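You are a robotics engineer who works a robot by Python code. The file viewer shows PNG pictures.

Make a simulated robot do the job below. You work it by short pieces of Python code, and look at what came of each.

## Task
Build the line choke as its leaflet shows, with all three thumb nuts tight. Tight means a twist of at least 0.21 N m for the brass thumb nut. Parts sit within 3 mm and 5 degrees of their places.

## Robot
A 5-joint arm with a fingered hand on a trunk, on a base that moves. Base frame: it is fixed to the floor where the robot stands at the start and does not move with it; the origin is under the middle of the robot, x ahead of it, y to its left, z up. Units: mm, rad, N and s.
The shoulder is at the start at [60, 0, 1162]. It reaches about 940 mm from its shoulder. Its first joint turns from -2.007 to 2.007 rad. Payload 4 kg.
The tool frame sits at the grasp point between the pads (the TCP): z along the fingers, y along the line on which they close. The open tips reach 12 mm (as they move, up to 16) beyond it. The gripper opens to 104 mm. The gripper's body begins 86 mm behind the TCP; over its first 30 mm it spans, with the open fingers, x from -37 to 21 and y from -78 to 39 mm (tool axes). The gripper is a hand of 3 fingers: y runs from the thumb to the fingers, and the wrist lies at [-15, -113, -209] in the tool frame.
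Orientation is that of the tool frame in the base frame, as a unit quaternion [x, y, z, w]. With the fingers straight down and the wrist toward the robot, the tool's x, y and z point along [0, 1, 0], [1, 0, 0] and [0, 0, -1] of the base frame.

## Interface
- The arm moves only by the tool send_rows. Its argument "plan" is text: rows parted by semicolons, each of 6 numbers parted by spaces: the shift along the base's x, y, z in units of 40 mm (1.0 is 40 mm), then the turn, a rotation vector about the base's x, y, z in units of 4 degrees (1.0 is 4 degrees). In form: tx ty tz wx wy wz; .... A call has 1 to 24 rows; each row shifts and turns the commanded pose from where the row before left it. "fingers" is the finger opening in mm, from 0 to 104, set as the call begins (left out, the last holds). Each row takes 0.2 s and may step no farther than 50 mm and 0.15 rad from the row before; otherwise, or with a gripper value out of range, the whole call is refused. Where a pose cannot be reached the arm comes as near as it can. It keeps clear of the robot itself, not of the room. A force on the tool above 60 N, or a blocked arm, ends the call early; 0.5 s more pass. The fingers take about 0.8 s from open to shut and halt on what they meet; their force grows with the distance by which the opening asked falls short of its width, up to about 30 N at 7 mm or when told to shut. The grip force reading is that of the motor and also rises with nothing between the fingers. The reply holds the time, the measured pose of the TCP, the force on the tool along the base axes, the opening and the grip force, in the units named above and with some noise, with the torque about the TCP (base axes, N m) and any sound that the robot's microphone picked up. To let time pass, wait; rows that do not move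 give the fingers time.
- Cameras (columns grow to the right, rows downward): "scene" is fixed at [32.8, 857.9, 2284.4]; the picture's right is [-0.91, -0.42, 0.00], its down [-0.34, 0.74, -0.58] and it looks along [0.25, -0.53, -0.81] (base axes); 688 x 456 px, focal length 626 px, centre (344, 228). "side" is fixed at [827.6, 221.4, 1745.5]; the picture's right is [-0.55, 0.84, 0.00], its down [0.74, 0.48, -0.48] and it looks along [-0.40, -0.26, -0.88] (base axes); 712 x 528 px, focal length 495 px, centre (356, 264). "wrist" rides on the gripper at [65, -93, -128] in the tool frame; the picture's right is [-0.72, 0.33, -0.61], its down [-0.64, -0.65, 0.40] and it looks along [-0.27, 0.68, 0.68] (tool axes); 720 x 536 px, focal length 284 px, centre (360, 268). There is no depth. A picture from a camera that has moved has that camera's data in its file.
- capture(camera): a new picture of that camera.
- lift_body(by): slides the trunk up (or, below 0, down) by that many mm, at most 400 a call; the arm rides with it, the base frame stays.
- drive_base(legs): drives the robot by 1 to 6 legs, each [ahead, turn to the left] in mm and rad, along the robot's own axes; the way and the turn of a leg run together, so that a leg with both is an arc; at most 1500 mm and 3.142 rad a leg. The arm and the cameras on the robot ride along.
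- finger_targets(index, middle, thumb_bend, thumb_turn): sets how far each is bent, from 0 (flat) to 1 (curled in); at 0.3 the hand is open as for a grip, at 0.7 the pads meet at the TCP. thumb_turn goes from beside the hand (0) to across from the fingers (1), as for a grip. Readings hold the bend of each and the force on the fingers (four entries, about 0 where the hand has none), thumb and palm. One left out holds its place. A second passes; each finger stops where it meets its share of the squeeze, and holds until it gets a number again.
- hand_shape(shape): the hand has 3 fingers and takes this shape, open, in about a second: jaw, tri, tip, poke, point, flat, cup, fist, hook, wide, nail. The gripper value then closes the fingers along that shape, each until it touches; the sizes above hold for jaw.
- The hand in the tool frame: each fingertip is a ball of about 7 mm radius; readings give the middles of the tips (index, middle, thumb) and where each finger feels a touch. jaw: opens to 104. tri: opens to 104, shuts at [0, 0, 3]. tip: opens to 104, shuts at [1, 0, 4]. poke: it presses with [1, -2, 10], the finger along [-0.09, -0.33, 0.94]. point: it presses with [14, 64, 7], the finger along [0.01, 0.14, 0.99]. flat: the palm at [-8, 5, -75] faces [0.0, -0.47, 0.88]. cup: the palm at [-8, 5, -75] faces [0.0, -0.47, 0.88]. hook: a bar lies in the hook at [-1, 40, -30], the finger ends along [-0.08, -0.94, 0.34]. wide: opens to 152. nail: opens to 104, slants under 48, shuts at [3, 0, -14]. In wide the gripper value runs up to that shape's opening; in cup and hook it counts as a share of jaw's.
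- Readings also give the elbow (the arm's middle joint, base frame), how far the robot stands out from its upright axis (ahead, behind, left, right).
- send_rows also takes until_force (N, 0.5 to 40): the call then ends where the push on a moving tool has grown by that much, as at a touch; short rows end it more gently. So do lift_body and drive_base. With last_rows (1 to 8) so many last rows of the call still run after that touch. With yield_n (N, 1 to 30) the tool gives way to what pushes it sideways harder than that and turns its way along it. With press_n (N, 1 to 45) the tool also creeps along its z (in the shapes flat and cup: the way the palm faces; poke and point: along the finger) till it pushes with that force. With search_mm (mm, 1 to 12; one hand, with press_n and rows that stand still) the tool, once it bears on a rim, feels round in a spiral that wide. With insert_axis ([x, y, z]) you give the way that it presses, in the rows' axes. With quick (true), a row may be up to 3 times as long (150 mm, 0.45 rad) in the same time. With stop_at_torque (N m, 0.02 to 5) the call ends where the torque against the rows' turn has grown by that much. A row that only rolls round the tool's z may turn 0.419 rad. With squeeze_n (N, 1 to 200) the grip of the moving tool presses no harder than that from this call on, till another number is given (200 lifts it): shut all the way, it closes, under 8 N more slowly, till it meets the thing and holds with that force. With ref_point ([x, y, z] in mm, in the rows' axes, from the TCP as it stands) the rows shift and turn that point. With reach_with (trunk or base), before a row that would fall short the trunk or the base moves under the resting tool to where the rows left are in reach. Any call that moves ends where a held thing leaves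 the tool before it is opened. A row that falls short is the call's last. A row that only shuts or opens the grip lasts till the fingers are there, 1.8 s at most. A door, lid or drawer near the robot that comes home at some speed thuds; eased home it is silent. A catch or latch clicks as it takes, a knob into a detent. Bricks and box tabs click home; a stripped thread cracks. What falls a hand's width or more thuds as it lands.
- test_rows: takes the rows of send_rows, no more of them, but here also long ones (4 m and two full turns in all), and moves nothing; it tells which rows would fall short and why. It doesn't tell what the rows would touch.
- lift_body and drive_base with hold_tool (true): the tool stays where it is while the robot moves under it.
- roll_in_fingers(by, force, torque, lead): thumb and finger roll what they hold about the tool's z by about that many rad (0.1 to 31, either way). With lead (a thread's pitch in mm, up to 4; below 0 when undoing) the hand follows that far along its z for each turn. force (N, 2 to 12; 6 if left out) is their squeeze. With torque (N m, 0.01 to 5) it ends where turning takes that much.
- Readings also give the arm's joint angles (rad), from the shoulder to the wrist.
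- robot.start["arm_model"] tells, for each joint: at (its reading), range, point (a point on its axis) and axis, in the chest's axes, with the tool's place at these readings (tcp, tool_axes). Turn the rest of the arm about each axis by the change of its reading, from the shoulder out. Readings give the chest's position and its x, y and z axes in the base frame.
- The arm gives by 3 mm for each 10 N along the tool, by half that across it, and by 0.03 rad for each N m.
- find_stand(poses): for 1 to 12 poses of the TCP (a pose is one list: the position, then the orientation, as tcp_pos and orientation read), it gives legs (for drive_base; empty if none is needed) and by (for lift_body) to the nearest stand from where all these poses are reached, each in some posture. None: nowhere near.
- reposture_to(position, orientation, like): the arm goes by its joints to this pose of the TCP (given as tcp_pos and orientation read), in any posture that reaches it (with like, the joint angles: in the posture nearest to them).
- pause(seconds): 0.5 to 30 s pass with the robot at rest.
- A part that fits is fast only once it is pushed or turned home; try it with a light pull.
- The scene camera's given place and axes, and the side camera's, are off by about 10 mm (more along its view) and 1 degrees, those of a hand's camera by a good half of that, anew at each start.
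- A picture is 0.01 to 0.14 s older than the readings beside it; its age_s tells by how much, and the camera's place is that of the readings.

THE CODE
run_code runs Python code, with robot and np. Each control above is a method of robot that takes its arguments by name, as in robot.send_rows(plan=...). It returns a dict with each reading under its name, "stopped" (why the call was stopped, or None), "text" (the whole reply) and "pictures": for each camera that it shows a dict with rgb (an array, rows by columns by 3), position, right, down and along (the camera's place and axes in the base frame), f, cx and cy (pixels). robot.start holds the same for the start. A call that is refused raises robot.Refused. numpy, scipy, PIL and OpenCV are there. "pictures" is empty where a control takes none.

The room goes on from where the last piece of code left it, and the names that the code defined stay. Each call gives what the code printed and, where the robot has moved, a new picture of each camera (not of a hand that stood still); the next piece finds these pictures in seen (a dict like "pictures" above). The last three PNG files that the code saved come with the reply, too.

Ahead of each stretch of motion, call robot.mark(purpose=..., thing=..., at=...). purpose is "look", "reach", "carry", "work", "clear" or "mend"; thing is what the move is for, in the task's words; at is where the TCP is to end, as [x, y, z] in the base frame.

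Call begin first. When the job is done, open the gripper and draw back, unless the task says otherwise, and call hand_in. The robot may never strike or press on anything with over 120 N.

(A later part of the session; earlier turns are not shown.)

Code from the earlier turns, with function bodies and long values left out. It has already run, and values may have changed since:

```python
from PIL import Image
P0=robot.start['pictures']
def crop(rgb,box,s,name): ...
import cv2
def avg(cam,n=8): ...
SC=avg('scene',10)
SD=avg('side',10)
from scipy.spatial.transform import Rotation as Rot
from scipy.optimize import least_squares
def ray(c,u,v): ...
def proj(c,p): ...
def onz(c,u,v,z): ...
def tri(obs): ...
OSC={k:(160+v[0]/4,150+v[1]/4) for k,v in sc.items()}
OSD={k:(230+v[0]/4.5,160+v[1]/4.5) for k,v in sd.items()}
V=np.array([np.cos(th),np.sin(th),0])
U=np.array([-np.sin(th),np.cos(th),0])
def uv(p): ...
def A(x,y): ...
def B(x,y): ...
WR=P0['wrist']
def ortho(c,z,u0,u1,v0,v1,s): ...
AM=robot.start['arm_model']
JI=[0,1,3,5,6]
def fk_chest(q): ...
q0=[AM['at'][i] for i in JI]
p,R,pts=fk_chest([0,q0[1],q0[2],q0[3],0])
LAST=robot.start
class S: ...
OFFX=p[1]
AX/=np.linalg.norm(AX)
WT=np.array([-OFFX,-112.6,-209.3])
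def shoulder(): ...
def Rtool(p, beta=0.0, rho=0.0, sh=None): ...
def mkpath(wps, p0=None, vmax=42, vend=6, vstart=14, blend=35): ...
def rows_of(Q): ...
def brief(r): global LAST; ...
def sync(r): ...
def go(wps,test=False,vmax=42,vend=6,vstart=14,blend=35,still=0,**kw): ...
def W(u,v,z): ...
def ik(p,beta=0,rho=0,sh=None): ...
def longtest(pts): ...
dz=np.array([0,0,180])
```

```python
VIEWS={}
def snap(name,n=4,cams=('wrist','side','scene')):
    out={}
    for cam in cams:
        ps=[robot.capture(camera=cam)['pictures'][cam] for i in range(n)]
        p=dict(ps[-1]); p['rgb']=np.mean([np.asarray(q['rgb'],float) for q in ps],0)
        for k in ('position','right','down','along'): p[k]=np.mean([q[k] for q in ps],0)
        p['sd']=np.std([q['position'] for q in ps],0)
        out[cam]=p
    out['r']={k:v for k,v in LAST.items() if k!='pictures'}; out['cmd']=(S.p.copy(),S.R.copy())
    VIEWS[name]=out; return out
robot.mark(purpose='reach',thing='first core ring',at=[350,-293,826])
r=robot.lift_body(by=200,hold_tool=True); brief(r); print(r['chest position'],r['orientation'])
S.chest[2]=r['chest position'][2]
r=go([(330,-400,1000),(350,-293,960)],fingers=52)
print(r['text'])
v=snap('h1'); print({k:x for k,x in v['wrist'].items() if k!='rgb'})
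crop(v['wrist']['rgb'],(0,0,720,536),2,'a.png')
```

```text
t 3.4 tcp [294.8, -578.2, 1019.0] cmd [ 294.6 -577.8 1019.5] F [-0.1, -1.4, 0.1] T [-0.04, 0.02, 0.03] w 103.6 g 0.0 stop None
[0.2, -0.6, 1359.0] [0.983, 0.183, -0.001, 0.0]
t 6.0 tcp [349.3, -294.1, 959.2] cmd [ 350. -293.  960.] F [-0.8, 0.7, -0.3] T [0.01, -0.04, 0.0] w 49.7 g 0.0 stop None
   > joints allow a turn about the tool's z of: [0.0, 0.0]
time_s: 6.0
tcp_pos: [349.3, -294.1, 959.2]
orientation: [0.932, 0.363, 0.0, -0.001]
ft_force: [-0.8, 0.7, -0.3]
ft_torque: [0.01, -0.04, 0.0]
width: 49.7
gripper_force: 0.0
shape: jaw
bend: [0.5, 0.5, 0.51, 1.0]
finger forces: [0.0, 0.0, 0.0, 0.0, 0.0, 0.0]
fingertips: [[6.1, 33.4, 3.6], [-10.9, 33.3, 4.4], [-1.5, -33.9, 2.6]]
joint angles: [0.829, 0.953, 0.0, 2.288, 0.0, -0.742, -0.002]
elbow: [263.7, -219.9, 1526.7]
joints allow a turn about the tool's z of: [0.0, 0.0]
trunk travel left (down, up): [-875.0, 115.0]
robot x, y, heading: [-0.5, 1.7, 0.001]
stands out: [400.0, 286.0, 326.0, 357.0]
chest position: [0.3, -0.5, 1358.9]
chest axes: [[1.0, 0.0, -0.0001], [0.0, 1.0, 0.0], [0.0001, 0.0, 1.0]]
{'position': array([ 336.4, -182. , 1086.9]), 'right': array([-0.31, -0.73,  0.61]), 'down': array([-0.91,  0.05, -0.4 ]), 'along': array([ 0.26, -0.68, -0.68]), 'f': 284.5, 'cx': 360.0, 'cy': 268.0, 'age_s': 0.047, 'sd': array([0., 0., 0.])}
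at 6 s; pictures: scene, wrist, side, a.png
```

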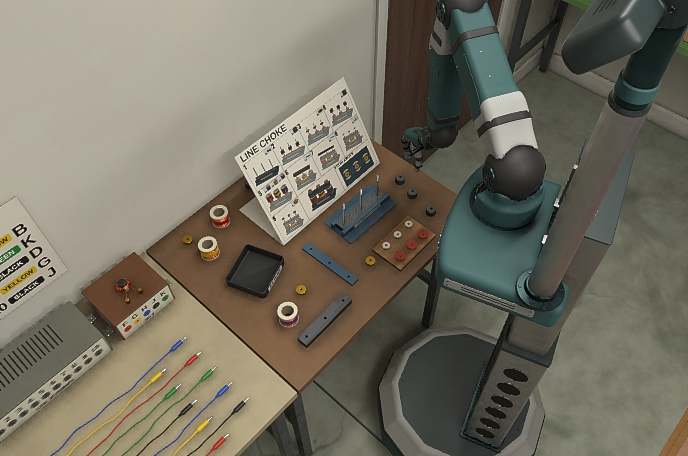

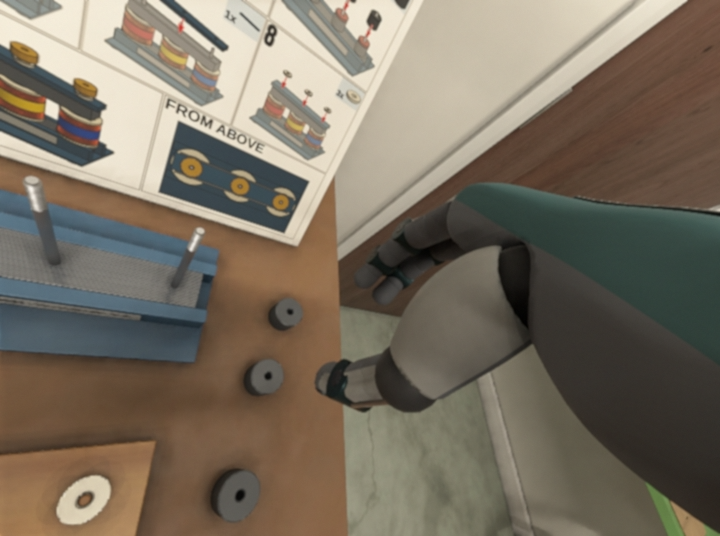

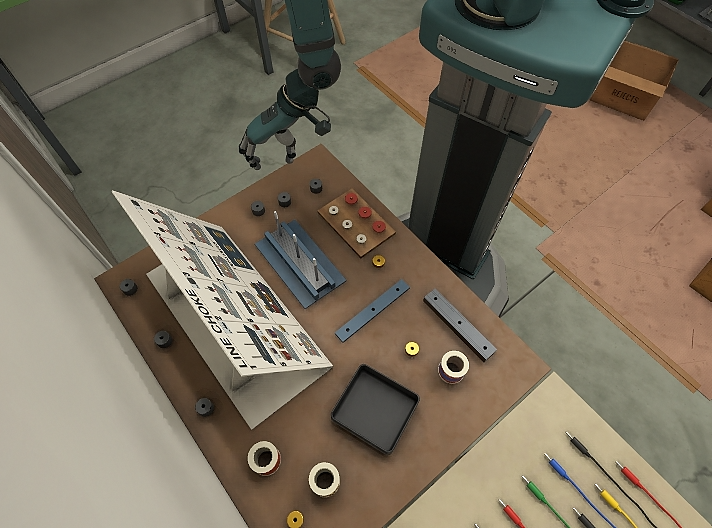

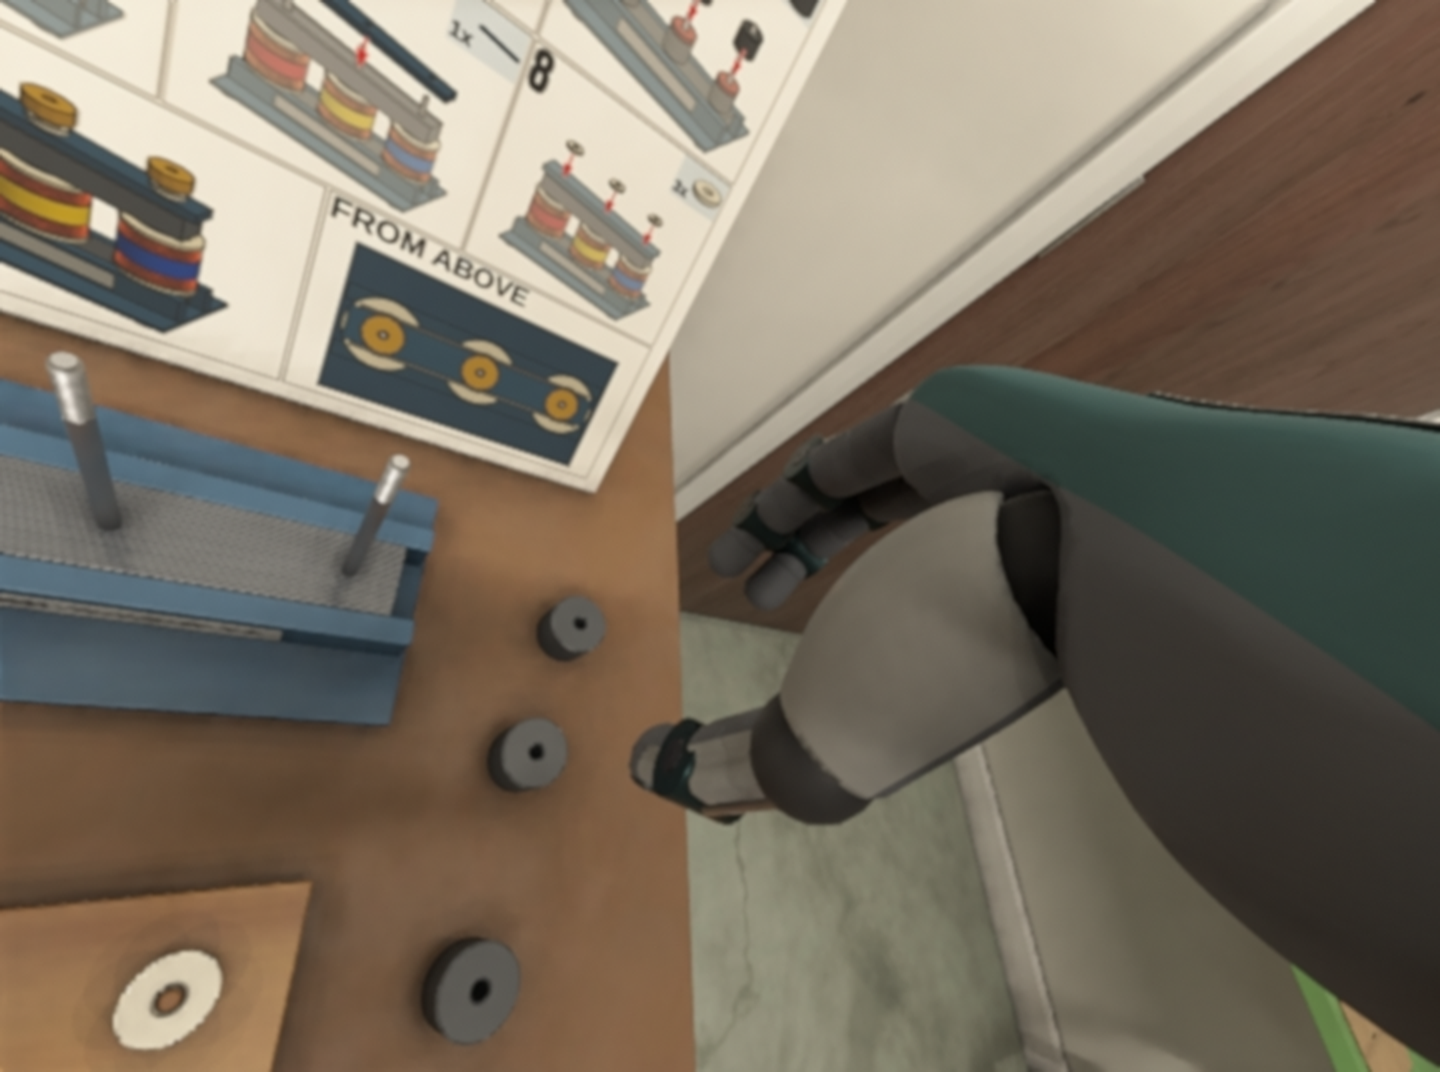

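```python
from PIL import ImageDraw
def gray(c): return np.asarray(c['rgb'],float).mean(2)
def blob(c,u,v,r=5,dark=True,ch=None,frac=0.5):
    g=gray(c) if ch is None else np.asarray(c['rgb'],float)@np.array(ch)
    for it in range(4):
        s=4; xs=u+np.arange(-r*s,r*s+1)/s; ys=v+np.arange(-r*s,r*s+1)/s; X,Y=np.meshgrid(xs,ys)
        G=cv2.remap(g.astype(np.float32),(X-.5).astype(np.float32),(Y-.5).astype(np.float32),cv2.INTER_CUBIC)
        if not dark: G=-G
        rr=np.hypot(X-u,Y-v); bg=np.median(G[(rr>r*0.8)&(rr<=r)]); lo=G[rr<r*0.6].min()
        w=np.clip((bg-G)/(bg-lo+1e-6)-0.35,0,0.3)*(rr<=r)
        if w.sum()==0: break
        u,v=(w*X).sum()/w.sum(),(w*Y).sum()/w.sum()
    return float(u),float(v)
def sheet(items,name,half=14,s=8,cols=6):
    T=2*half*s; rows=(len(items)+cols-1)//cols; im=Image.new('RGB',(T*min(cols,len(items)),T*rows)); d=ImageDraw.Draw(im)
    for i,(c,u,v,lab) in enumerate(items):
        x0,y0=int(round(u))-half,int(round(v))-half
        t=Image.fromarray(np.clip(c['rgb'],0,255).astype(np.uint8)).crop((x0,y0,x0+2*half,y0+2*half)).resize((T,T),Image.BICUBIC)
        ox,oy=(i%cols)*T,(i//cols)*T; im.paste(t,(ox,oy)); px,py=ox+(u-x0)*s,oy+(v-y0)*s
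        d.line([px-4,py,px+4,py],fill=(0,255,0)); d.line([px,py-4,px,py+4],fill=(0,255,0)); d.text((ox+2,oy+2),'%s %.1f %.1f'%(lab,u,v),fill=(255,255,0))
    im.save(name)
it=[]
for k in ['fA','fB','fC','w1','w2','w3','n1','n2','n3','b1','b2','b3','y1','y2','y3']:
    rr=2.6 if k[0] in 'fn' else 3
    OSC[k]=blob(SC,*OSC[k],r=rr); OSD[k]=blob(SD,*OSD[k],r=rr+.4); it+=[(SC,*OSC[k],k),(SD,*OSD[k],k)]
for k in ['t1','t2','t3','s1','s2','s3','r1','r2','r3']: it+=[(SC,*OSC[k],k),(SD,*OSD[k],k)]
sheet(it,'a.png',half=9,s=9,cols=8)
c=VIEWS['h1']['wrist']
H1={'fA':blob(c,290,311.5,6),'fB':blob(c,268,376,7),'fC':blob(c,240,495,9),'t1':(200.2,231),'t2':(31.7,180.5),'w1':(85,499),'Lbr':(297.5,246),'bc3':(195,362),'k4':(156,441),'s1':(175,284),'s2':(54,260)}
sheet([(c,*q,k) for k,q in H1.items()],'b.png',half=16,s=7)
crop(VIEWS['h1']['side']['rgb'],(225,0,365,180),7,'c.png')
for k in H1: print(k,tri([(c,*H1[k]),(SD,*OSD[k])]))
```

```text
fA (array([ 397.76, -335.02,  805.01]), [array([-3.19,  1.01]), array([-1.21, -0.99])])
fB (array([ 339.74, -302.  ,  795.6 ]), [array([-1.56,  0.91]), array([-0.62, -0.32])])
fC (array([ 255.05, -266.72,  779.75]), [array([ 2.28, -3.67]), array([ 1.15, -0.02])])
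t1 (array([ 437.04, -232.09,  908.86]), [array([-2.34,  0.75]), array([-0.63, -0.33])])
t2 (array([ 461.6 , -163.11,  911.16]), [array([ 2.05, -0.57]), array([0.39, 0.08])])
w1 (array([ 307.22, -174.58,  804.94]), [array([ 6.38, -8.72]), array([ 1.86, -0.5 ])])
Lbr (array([ 482.42, -370.82,  798.61]), [array([-3.37,  0.64]), array([-1.4 , -1.35])])
bc3 (array([ 372.15, -245.88,  786.47]), [array([ 0.82, -0.6 ]), array([0.32, 0.08])])
k4 (array([ 321.48, -213.51,  783.57]), [array([ 2.96, -3.36]), array([ 1.11, -0.04])])
s1 (array([ 436.96, -232.36,  815.7 ]), [array([-1.07,  0.49]), array([-0.38, -0.13])])
s2 (array([ 460.96, -163.53,  820.62]), [array([ 2.13, -0.95]), array([0.57, 0.07])])
at 6 s; pictures: a.png, b.png, c.png
```

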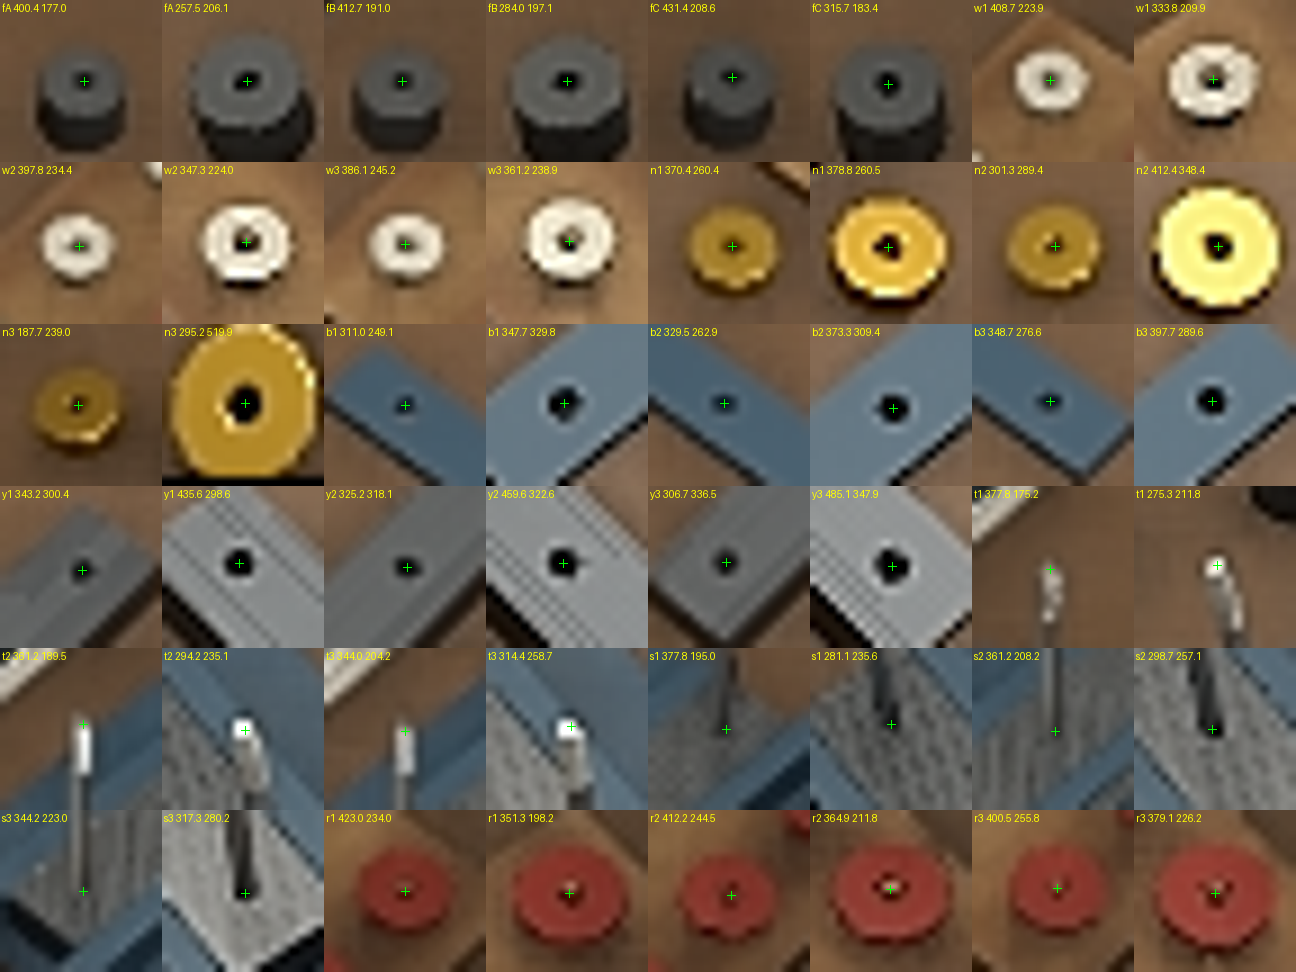

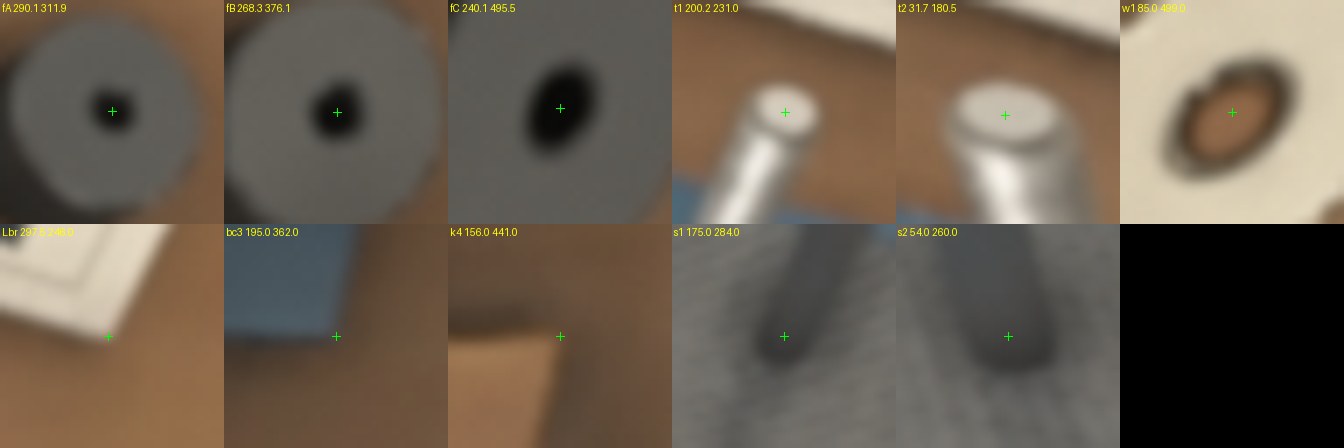

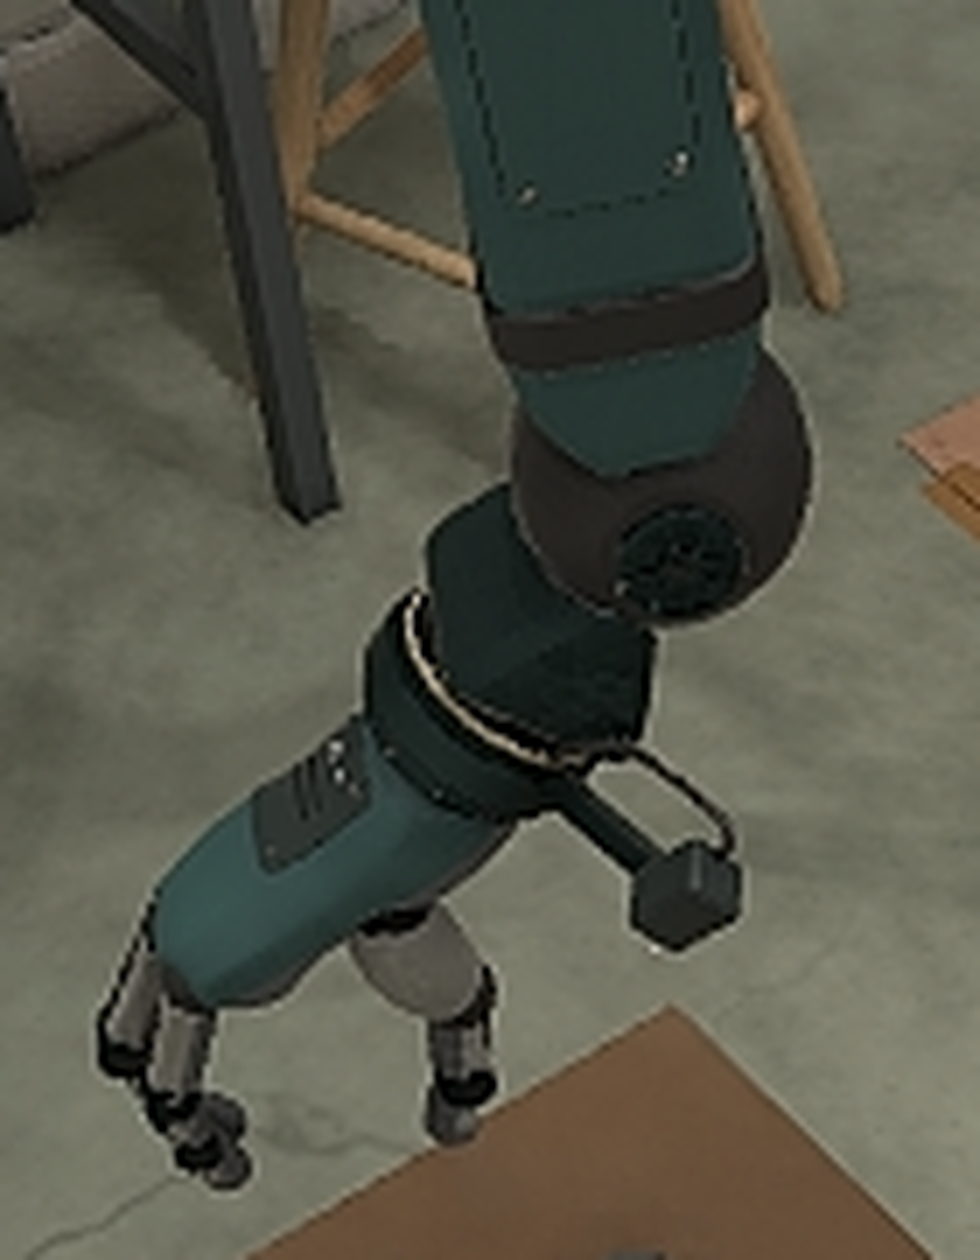

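```python
from scipy.sparse import lil_matrix
def camM(c): 
    M=np.array([c['right'],c['down'],c['along']],float).T; u_,_,vt=np.linalg.svd(M); return u_@vt
def mkcam(c,pos,M):
    d=dict(c); d['position']=pos; d['right'],d['down'],d['along']=M[:,0],M[:,1],M[:,2]; return d
def adj(c,x):  # x: shift (camera axes, mm), turn (camera axes, rad)
    M=camM(c); return mkcam(c,np.array(c['position'])+M@x[:3],M@Rot.from_rotvec(x[3:6]).as_matrix())
def pose(r): return np.array(r['tcp_pos'],float),Rot.from_quat(r['orientation']).as_matrix()
# nominal wrist mount
ms=[]
for c,r in [(P0['wrist'],robot.start),(VIEWS['h1']['wrist'],VIEWS['h1']['r'])]:
    p,R=pose(r); ms.append((R.T@(c['position']-p),R.T@camM(c))); print(ms[-1][0],ms[-1][1].ravel().round(4).tolist())
MP=np.mean([m[0] for m in ms],0); MR=Rot.from_matrix([m[1] for m in ms]).mean().as_matrix()
def toolpose(c):
    R=camM(c)@MR.T; return np.array(c['position'])-R@MP,R
OBS=[]  # (cam, view, landmark, u, v, sigma)
for k,q in OSC.items(): OBS.append(('scene',None,k,*q,0.25 if k[0] in 'fnby' and k[:2]!='bc' or k[0]=='w' else 0.6))
for k,q in OSD.items(): OBS.append(('side',None,k,*q,0.25 if k[0] in 'fnby' and k[:2]!='bc' or k[0]=='w' else 0.6))
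H1['t2']=(31.8,179.8);H1['t1']=(200.3,230.8);H1['w1']=(85,499.5);H1['s1']=(175.3,284.3);H1['s2']=(54,260.5)
for k,q in H1.items(): OBS.append(('wrist','h1',k,*q,0.3 if k[0] in 'ft' else 1.0))
TOBS=[]  # (cam, view, point in tool, u, v, sigma)
ft=VIEWS['h1']['r']['fingertips']
TOBS+=[('side','h1',ft[0],225+228/7,1165/7,.7),('side','h1',ft[1],225+222/7,1115/7,.7),('side','h1',ft[2],225+452/7,1122/7,.7),('side','h1',[-15.1,-113.5,-209.2],225+663/7,474/7,.7),
 ('wrist','h1',ft[0],366.5,277,1.5),('wrist','h1',ft[1],384,291.5,1.5),('wrist','h1',ft[2],328,381,2.5)]
CAL={'scene':np.zeros(6),'side':np.zeros(6),'wrist':np.zeros(6)}; LM={}; VD={}
SAMEZ=[['fA','fB','fC'],['t1','t2','t3'],['s1','s2','s3'],['b1','b2','b3'],['y1','y2','y3'],['n1','n2','n3'],['w1','w2','w3'],['r1','r2','r3'],['cr','cy','cp']]
SAMEXY=[('t1','s1'),('t2','s2'),('t3','s3')]
ZFIX={}; PFIX=[]
def viewcam(name,cal=None,vd=None):
    c=VIEWS[name]['wrist']; p,R=toolpose(c); vd=VD.get(name,np.zeros(6)) if vd is None else vd
    p=p+vd[:3]; R=Rot.from_rotvec(vd[3:]).as_matrix()@R
    return adj(mkcam(c,p+R@MP,R@MR),CAL['wrist'] if cal is None else cal),p,R
def BA(verbose=True):
    names=sorted({o[2] for o in OBS}); names=[n for n in names if sum(o[2]==n for o in OBS)>=2]
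    vs=sorted({o[1] for o in OBS+TOBS if o[1]})
    for n in names:
        if n not in LM: LM[n]=tri([({'scene':SC,'side':SD}[o[0]] if o[0]!='wrist' else viewcam(o[1])[0],o[3],o[4]) for o in OBS if o[2]==n])[0]
    x0=np.concatenate([CAL['scene'],CAL['side'],CAL['wrist']]+[VD.get(v,np.zeros(6)) for v in vs]+[LM[n] for n in names])
    ob=[o for o in OBS if o[2] in names]
    def f(x,det=False):
        cs={'scene':adj(SC,x[:6]),'side':adj(SD,x[6:12])}
        vc={v:viewcam(v,x[12:18],x[18+6*i:24+6*i]) for i,v in enumerate(vs)}
        L=dict(zip(names,x[18+6*len(vs):].reshape(-1,3))); res=[];lab=[]
        for cam,v,k,a,b,s in ob:
            e=(proj(vc[v][0] if cam=='wrist' else cs[cam],L[k])-(a,b)); res+=list(e/s); lab.append((cam,v,k,e,s))
        for cam,v,pt,a,b,s in TOBS:
            e=(proj(vc[v][0] if cam=='wrist' else cs[cam],vc[v][1]+vc[v][2]@np.array(pt))-(a,b)); res+=list(e/s); lab.append((cam,v,pt,e,s))
        if det: return lab
        res+=list(x[:6]/np.r_[10,10,15,.017,.017,.017])+list(x[6:12]/np.r_[10,10,15,.017,.017,.017])+list(x[12:18]/np.r_[5,5,7,.01,.01,.01])
        for i in range(len(vs)): res+=list(x[18+6*i:24+6*i]/np.r_[.35,.35,.35,.0015,.0015,.0015])
        for g in SAMEZ:
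            g=[k for k in g if k in L]; res+=[(L[k][2]-L[g[0]][2])/0.15 for k in g[1:]]
        for a,b in SAMEXY: res+=list((L[a][:2]-L[b][:2])/0.15)
        for k,(z,s) in ZFIX.items(): res.append((L[k][2]-z)/s)
        for k,p,s in PFIX: res+=list((L[k][:2]-p[:2])/s)
        return np.array(res)
    sc_=np.ones(len(x0)); 
    for i in range(3+len(vs)): sc_[6*i+3:6*i+6]=0.002
    s=least_squares(f,x0,x_scale=sc_,loss='soft_l1',f_scale=2,max_nfev=25); x=s.x
    CAL.update(scene=x[:6],side=x[6:12],wrist=x[12:18])
    for i,v in enumerate(vs): VD[v]=x[18+6*i:24+6*i]
    LM.update(zip(names,x[18+6*len(vs):].reshape(-1,3)))
    sd=np.sqrt(np.diag(np.linalg.inv(s.jac.T@s.jac)))
    global LSD,SC2,SD2; LSD=dict(zip(names,sd[18+6*len(vs):].reshape(-1,3))); SC2=adj(SC,CAL['scene']); SD2=adj(SD,CAL['side'])
    if verbose:
        print('cost',round(s.cost,1),'n',len(s.fun))
        for i,k in enumerate(CAL): print(k,CAL[k][:3],np.degrees(CAL[k][3:]),'sd',sd[6*i:6*i+3],np.degrees(sd[6*i+3:6*i+6]))
        for l in f(x,True):
            if np.abs(l[3]).max()>2.2*l[4]: print('  big',l)
import time;t=time.time();BA();print(time.time()-t)
for k in ['fA','fB','fC','t1','t2','t3','s2','r1','w1','b2','y2','n1','cp','bc3','k4']: print(k,LM[k],LSD[k])
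```

```text
[  65.54  -92.25 -126.9 ] [-0.7183, -0.6408, -0.2708, 0.3254, -0.6536, 0.6833, -0.6149, 0.4027, 0.678]
[  66.41  -91.53 -127.48] [-0.7183, -0.641, -0.2704, 0.327, -0.6541, 0.6821, -0.6141, 0.4015, 0.6794]
cost 27.2 n 240
scene [ 3.21 -1.18 -5.19] [-0.23  0.02  1.14] sd [ 7.21  6.9  10.58] [0.22 0.21 0.3 ]
side [ -1.75  -0.99 -14.88] [0.5  0.22 0.46] sd [5.31 4.49 6.17] [0.23 0.27 0.3 ]
wrist [0.12 3.23 6.88] [0.11 0.06 0.48] sd [1.05 1.28 1.96] [0.35 0.25 0.35]
  big ('side', 'h1', [-15.1, -113.5, -209.2], array([-0.43, -1.71]), 0.7)
  big ('wrist', 'h1', [-1.5, -33.9, 2.6], array([ 7.06, -1.1 ]), 2.5)
7.866504430770874
fA [ 391.73 -331.41  822.06] [1.74 1.72 2.41]
fB [ 338.21 -294.83  822.07] [1.72 1.62 2.41]
fC [ 265.31 -255.54  822.06] [1.94 1.65 2.41]
t1 [ 428.85 -235.06  916.04] [1.71 1.41 1.81]
t2 [ 452.95 -168.79  916.03] [1.93 1.58 1.81]
t3 [ 476.56 -102.6   916.05] [2.21 1.83 1.81]
s2 [ 452.96 -168.78  827.79] [1.94 1.58 2.42]
r1 [ 256.56 -160.03  822.7 ] [2.36 2.17 2.92]
w1 [ 305.85 -176.61  822.61] [1.9  1.54 2.41]
b2 [463.58  28.39 809.31] [2.57 2.21 2.59]
y2 [398.38 193.86 821.03] [3.2  2.97 2.74]
n1 [360.66 -21.45 815.43] [2.33 1.96 2.64]
cp [489.73 225.77 846.54] [3.56 3.27 3.11]
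bc3 [ 367.93 -244.64  806.13] [1.87 1.74 3.33]
k4 [ 320.52 -213.05  807.35] [1.93 1.63 3.37]
at 6 s; pictures: none, as the robot has not moved
```

```python
def tcp_for(pt,off,beta=0,rho=0):
    p=np.array(pt,float)
    for i in range(3): p=np.array(pt,float)-Rtool(p,beta,rho)@np.array(off,float)
    return p
def pred(name,keys):
    c=viewcam(name)[0]; return {k:proj(c,LM[k]) for k in keys}
def mount():
    ms=[]
    for n,v in VIEWS.items():
        p,R=pose(v['r']); c=v['wrist']; ms.append(R.T@(c['position']-p))
    return np.array(ms)
p=tcp_for(LM['fB'],[-2.2,0,0]); 
r=go([(p[0],p[1],853)],fingers=52)
v=snap('h2'); print(r['fingertips'],mount())
pr=pred('h2',['fA','fB','fC','t1','t2','s1','s2','w1']); print(pr)
crop(v['wrist']['rgb'],(0,0,720,536),2,'a.png')
```

```text
t 7.6 tcp [338.8, -292.1, 852.8] cmd [ 339.9 -293.4  853. ] F [-0.5, 0.5, 0.8] T [0.03, 0.02, -0.01] w 49.7 g 0.0 stop None
   > joints allow a turn about the tool's z of: [0.0, 0.0]
[[6.1, 33.4, 3.6], [-10.9, 33.3, 4.4], [-1.5, -33.9, 2.6]] [[  66.41  -91.53 -127.48]
 [  64.4   -92.88 -127.35]]
{'fA': array([348.03, 256.7 ]), 'fB': array([331.54, 333.75]), 'fC': array([312.48, 498.7 ]), 't1': array([266.4 ,  57.23]), 't2': array([ -51.13, -160.59]), 's1': array([205.51, 199.3 ]), 's2': array([ 24.51, 135.19]), 'w1': array([ 75.23, 510.91])}
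at 8 s; pictures: scene, wrist, side, a.png
```

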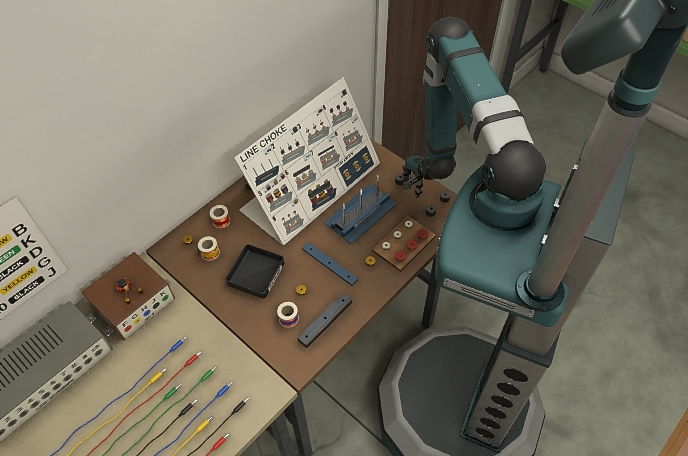

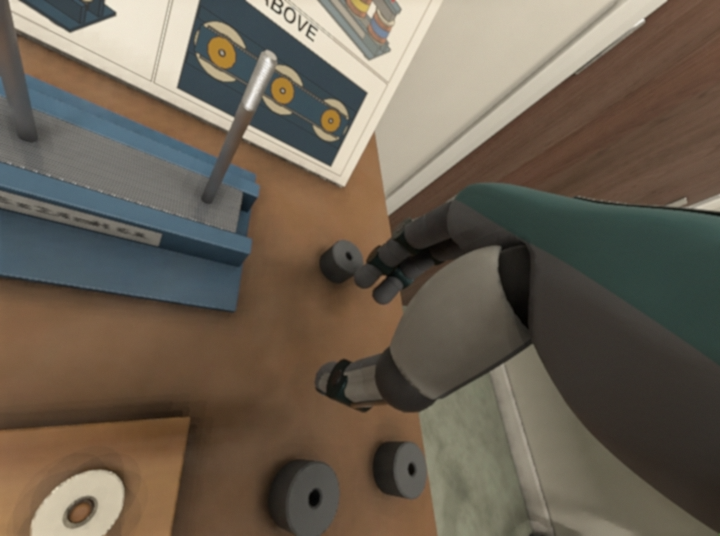

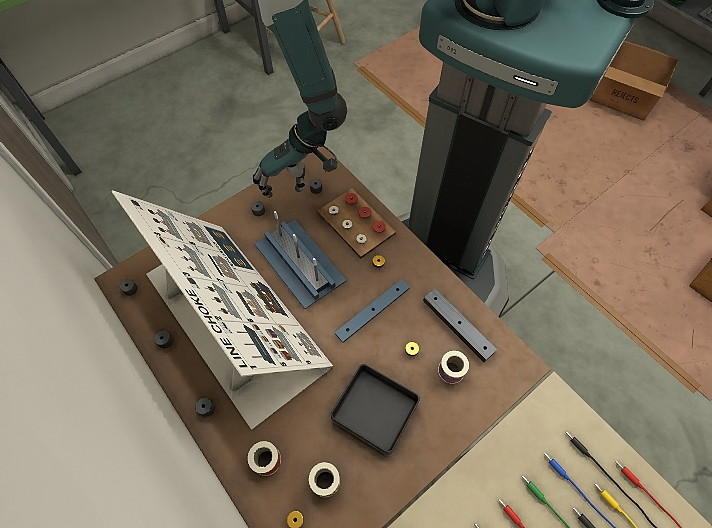

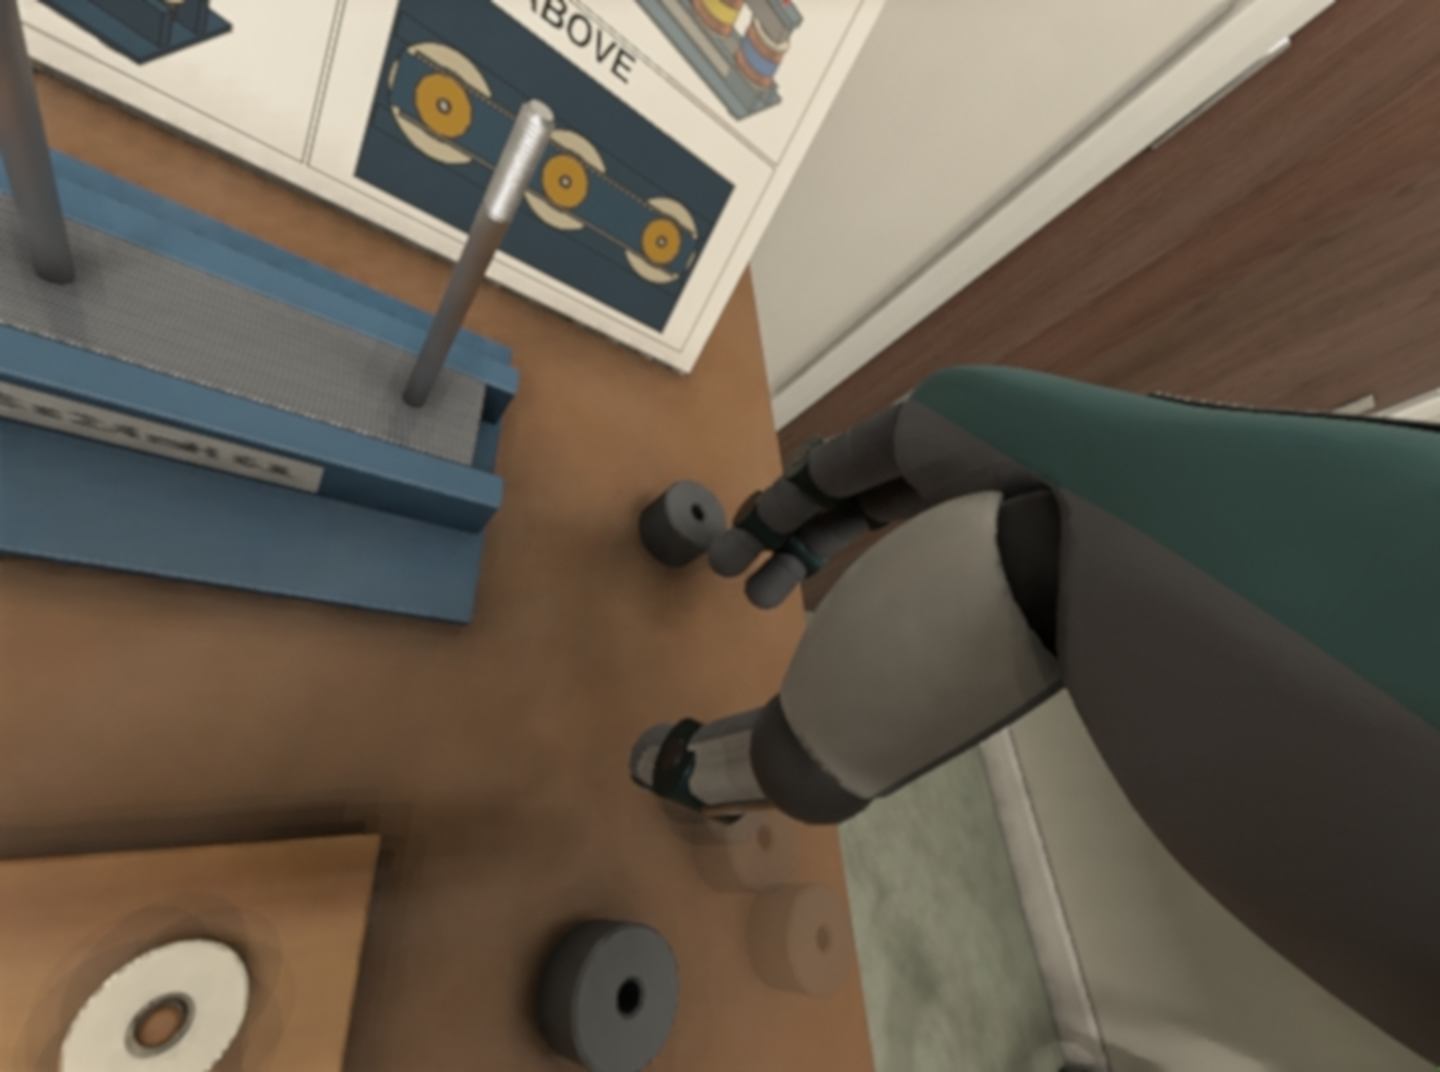

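```python
a=[robot.capture(camera='wrist')['pictures']['wrist'] for i in range(3)]
for c in a: print(blob(c,411.5,469,7),c['position'],c['age_s'])
v=snap('h2')
crop(v['wrist']['rgb'],(0,0,720,536),2,'a.png')
crop(v['side']['rgb'],(230,100,420,300),6,'b.png')
crop(v['scene']['rgb'],(340,130,480,280),7,'c.png')
```

```text
(411.5899389457584, 469.4369935356735) [ 325.2 -179.8  980.2] 0.032
(411.56647829234277, 469.4371873831242) [ 325.2 -179.8  980.2] 0.032
(411.5816962021839, 469.41808636413805) [ 325.2 -179.8  980.2] 0.032
at 8 s; pictures: a.png, b.png, c.png
```

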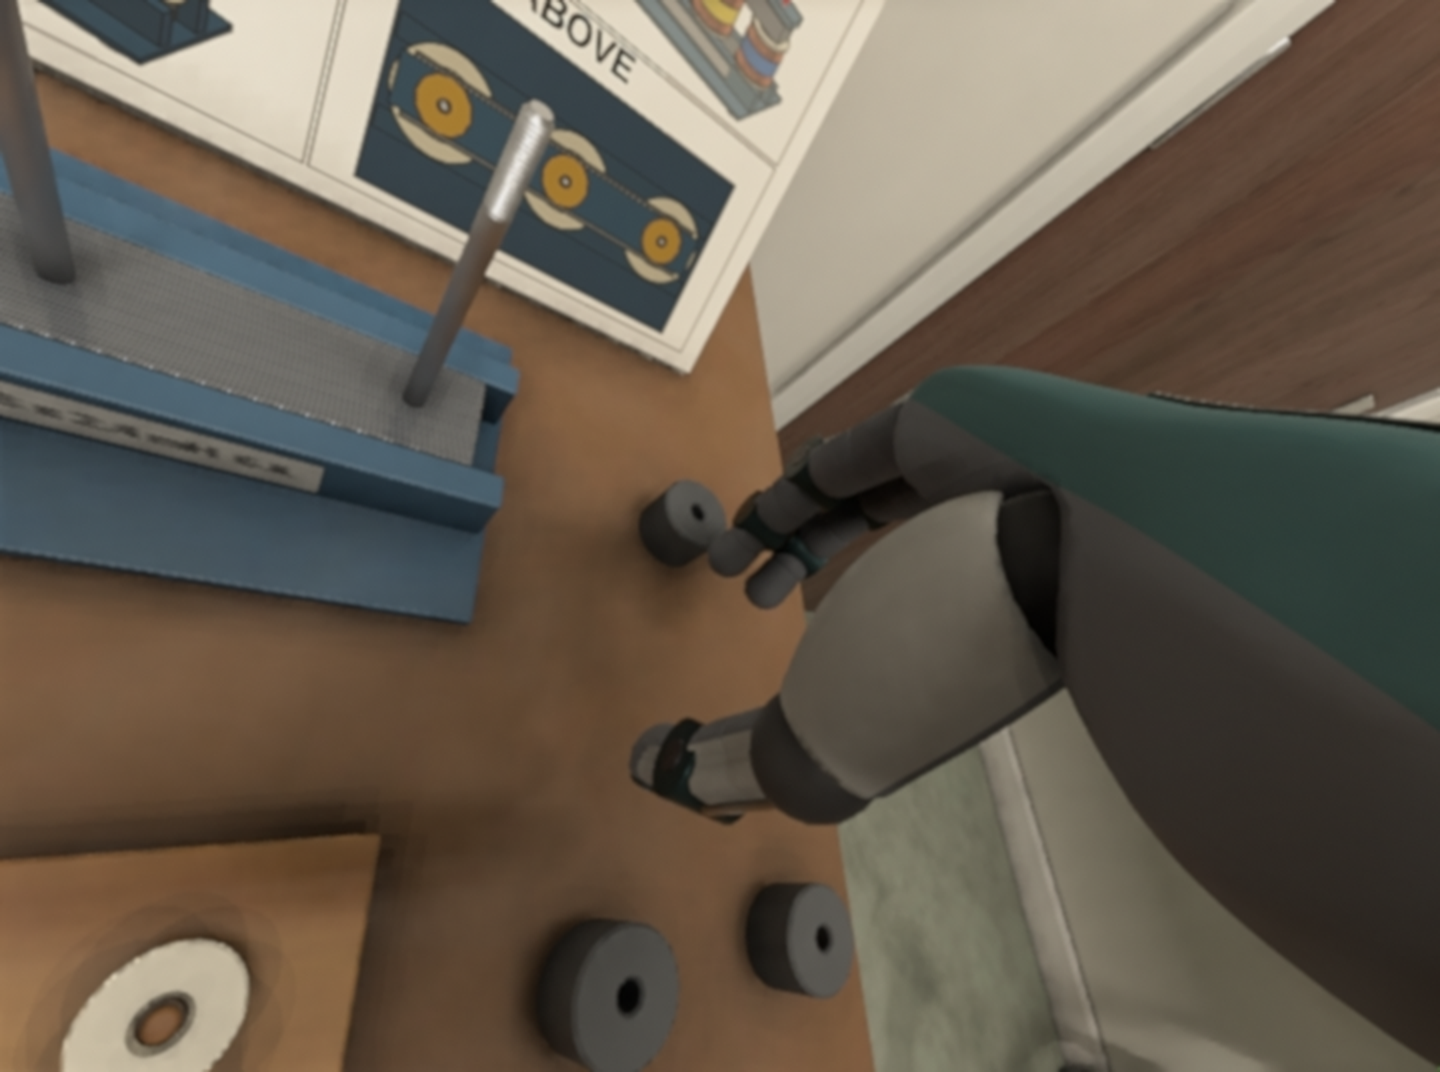

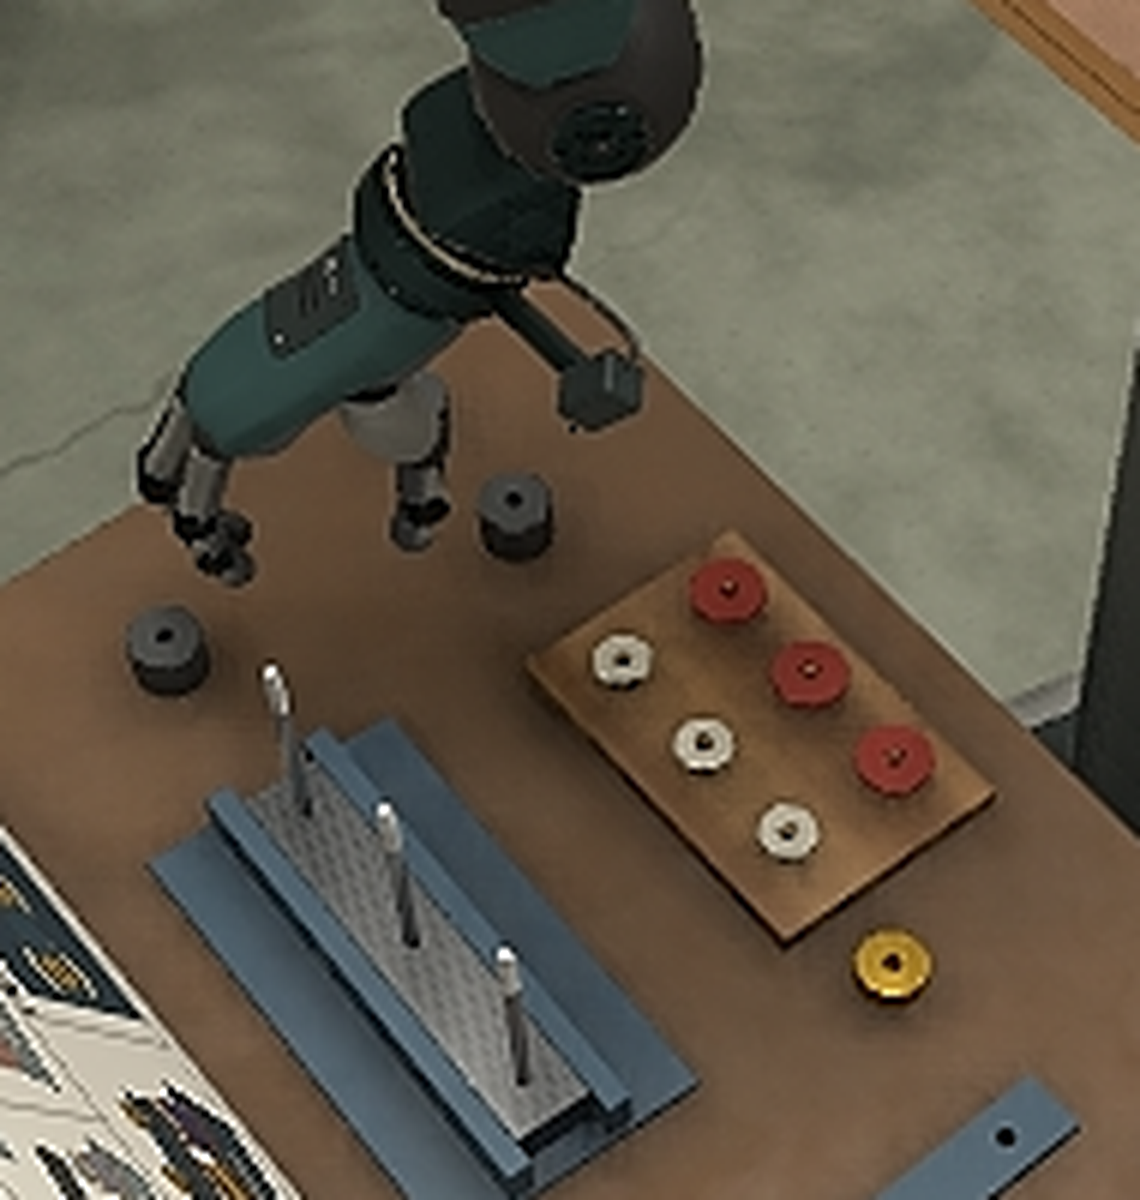

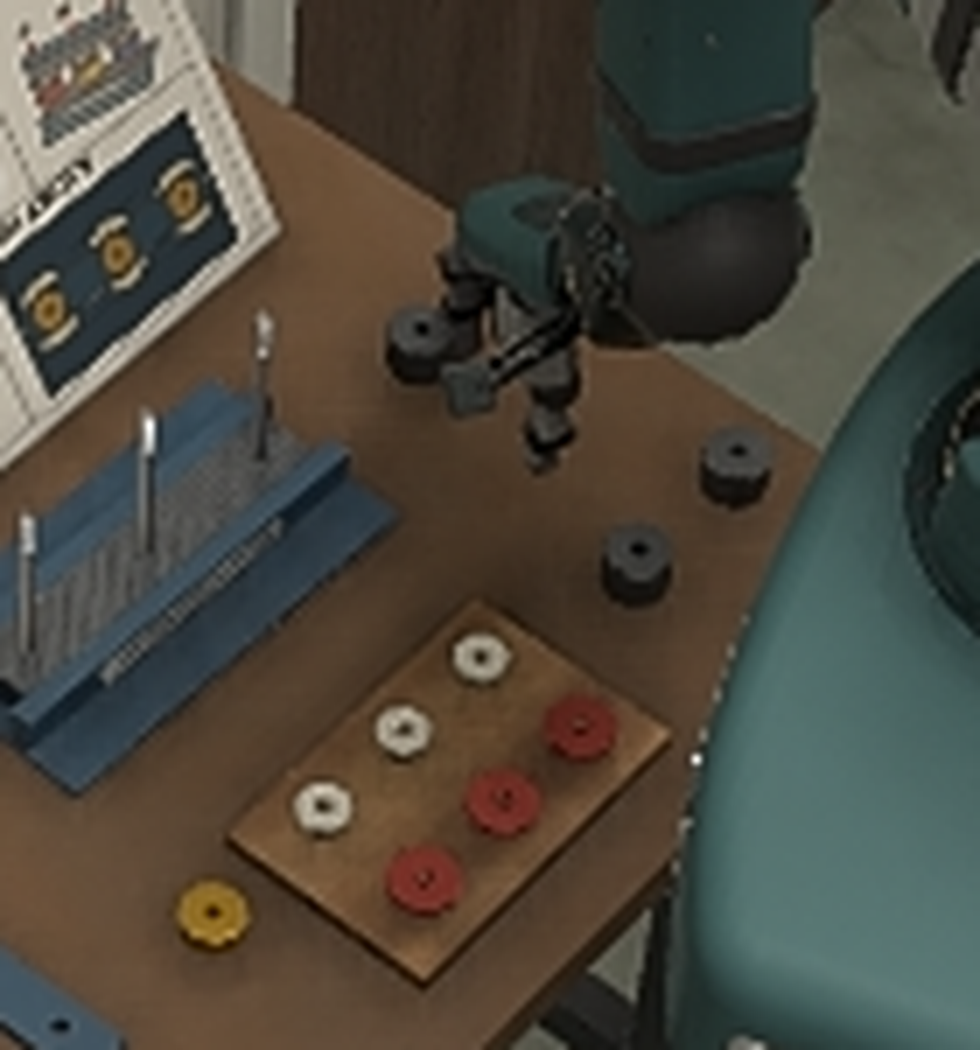

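```python
c=VIEWS['h2']['wrist']
H2={'fA':blob(c,349,256,6),'fB2':blob(c,411.5,469.4,8),'fC':blob(c,314.5,498,11),'w1':(80,511.8),'s1':(207.3,200.2),'s2':(27,136),'t1':(268.8,55)}
it=[(c,*q,k) for k,q in H2.items()]
q=blob(VIEWS['h2']['scene'],340+738/7,130+451/7,2.6); it.append((VIEWS['h2']['scene'],*q,'fB2'))
OBS.append(('scene',None,'fB2',*q,0.25))
for k,q in H2.items(): OBS.append(('wrist','h2',k,*q,0.3 if k[0] in 'f' else 1.0))
sheet(it,'a.png',half=20,s=7,cols=4)
TOBS=[t for t in TOBS if not (t[0]=='wrist' and t[2]==ft[2])]
TOBS+=[('side','h2',ft[0],230+233/6,100+567/6,.7),('side','h2',ft[1],230+230/6,100+528/6,.7),('side','h2',ft[2],230+412/6,100+529/6,.7)]
SAMEZ[0].append('fB2')
MP=np.array([65.3,-92.5,-127.5])
BA()
for k in ['fA','fB2','fC','t1','t2','t3','s2','r1','w1','b2','y2','n1','cp','bc3','k4']: print(k,LM[k],LSD[k])
```

```text
cost 19.0 n 267
scene [15.23 -3.89 -6.12] [-0.38 -0.31  0.64] sd [7.81 6.84 7.21] [0.22 0.23 0.29]
side [  0.01  -0.8  -13.4 ] [ 0.58  0.2  -0.19] sd [5.07 4.04 4.35] [0.21 0.24 0.3 ]
wrist [-0.89  2.78  7.72] [-0.08 -0.01 -0.24] sd [0.82 1.16 1.48] [0.27 0.21 0.28]
fA [ 392.08 -331.08  821.08] [0.75 1.23 1.47]
fB2 [ 244.28 -323.64  821.08] [0.99 1.51 1.48]
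fC [ 264.73 -256.91  821.09] [0.92 1.28 1.48]
t1 [ 428.66 -234.21  915.64] [0.88 1.14 1.33]
t2 [ 451.78 -168.38  915.63] [1.16 1.24 1.33]
t3 [ 474.66 -101.91  915.64] [1.63 1.56 1.34]
s2 [ 451.79 -168.37  826.06] [1.16 1.25 1.56]
r1 [ 254.86 -161.46  821.91] [1.74 1.93 2.3 ]
w1 [ 304.59 -177.46  821.77] [1.1  1.18 1.64]
b2 [460.13  29.15 808.44] [2.16 1.66 1.9 ]
y2 [393.16 193.97 820.66] [2.96 2.07 2.14]
n1 [357.63 -21.82 814.54] [1.86 1.48 2.01]
cp [484.25 226.68 845.46] [3.32 2.38 2.71]
bc3 [ 367.34 -244.81  805.02] [1.07 1.44 2.79]
k4 [ 319.67 -213.68  806.39] [1.15 1.32 2.83]
at 8 s; pictures: a.png
```

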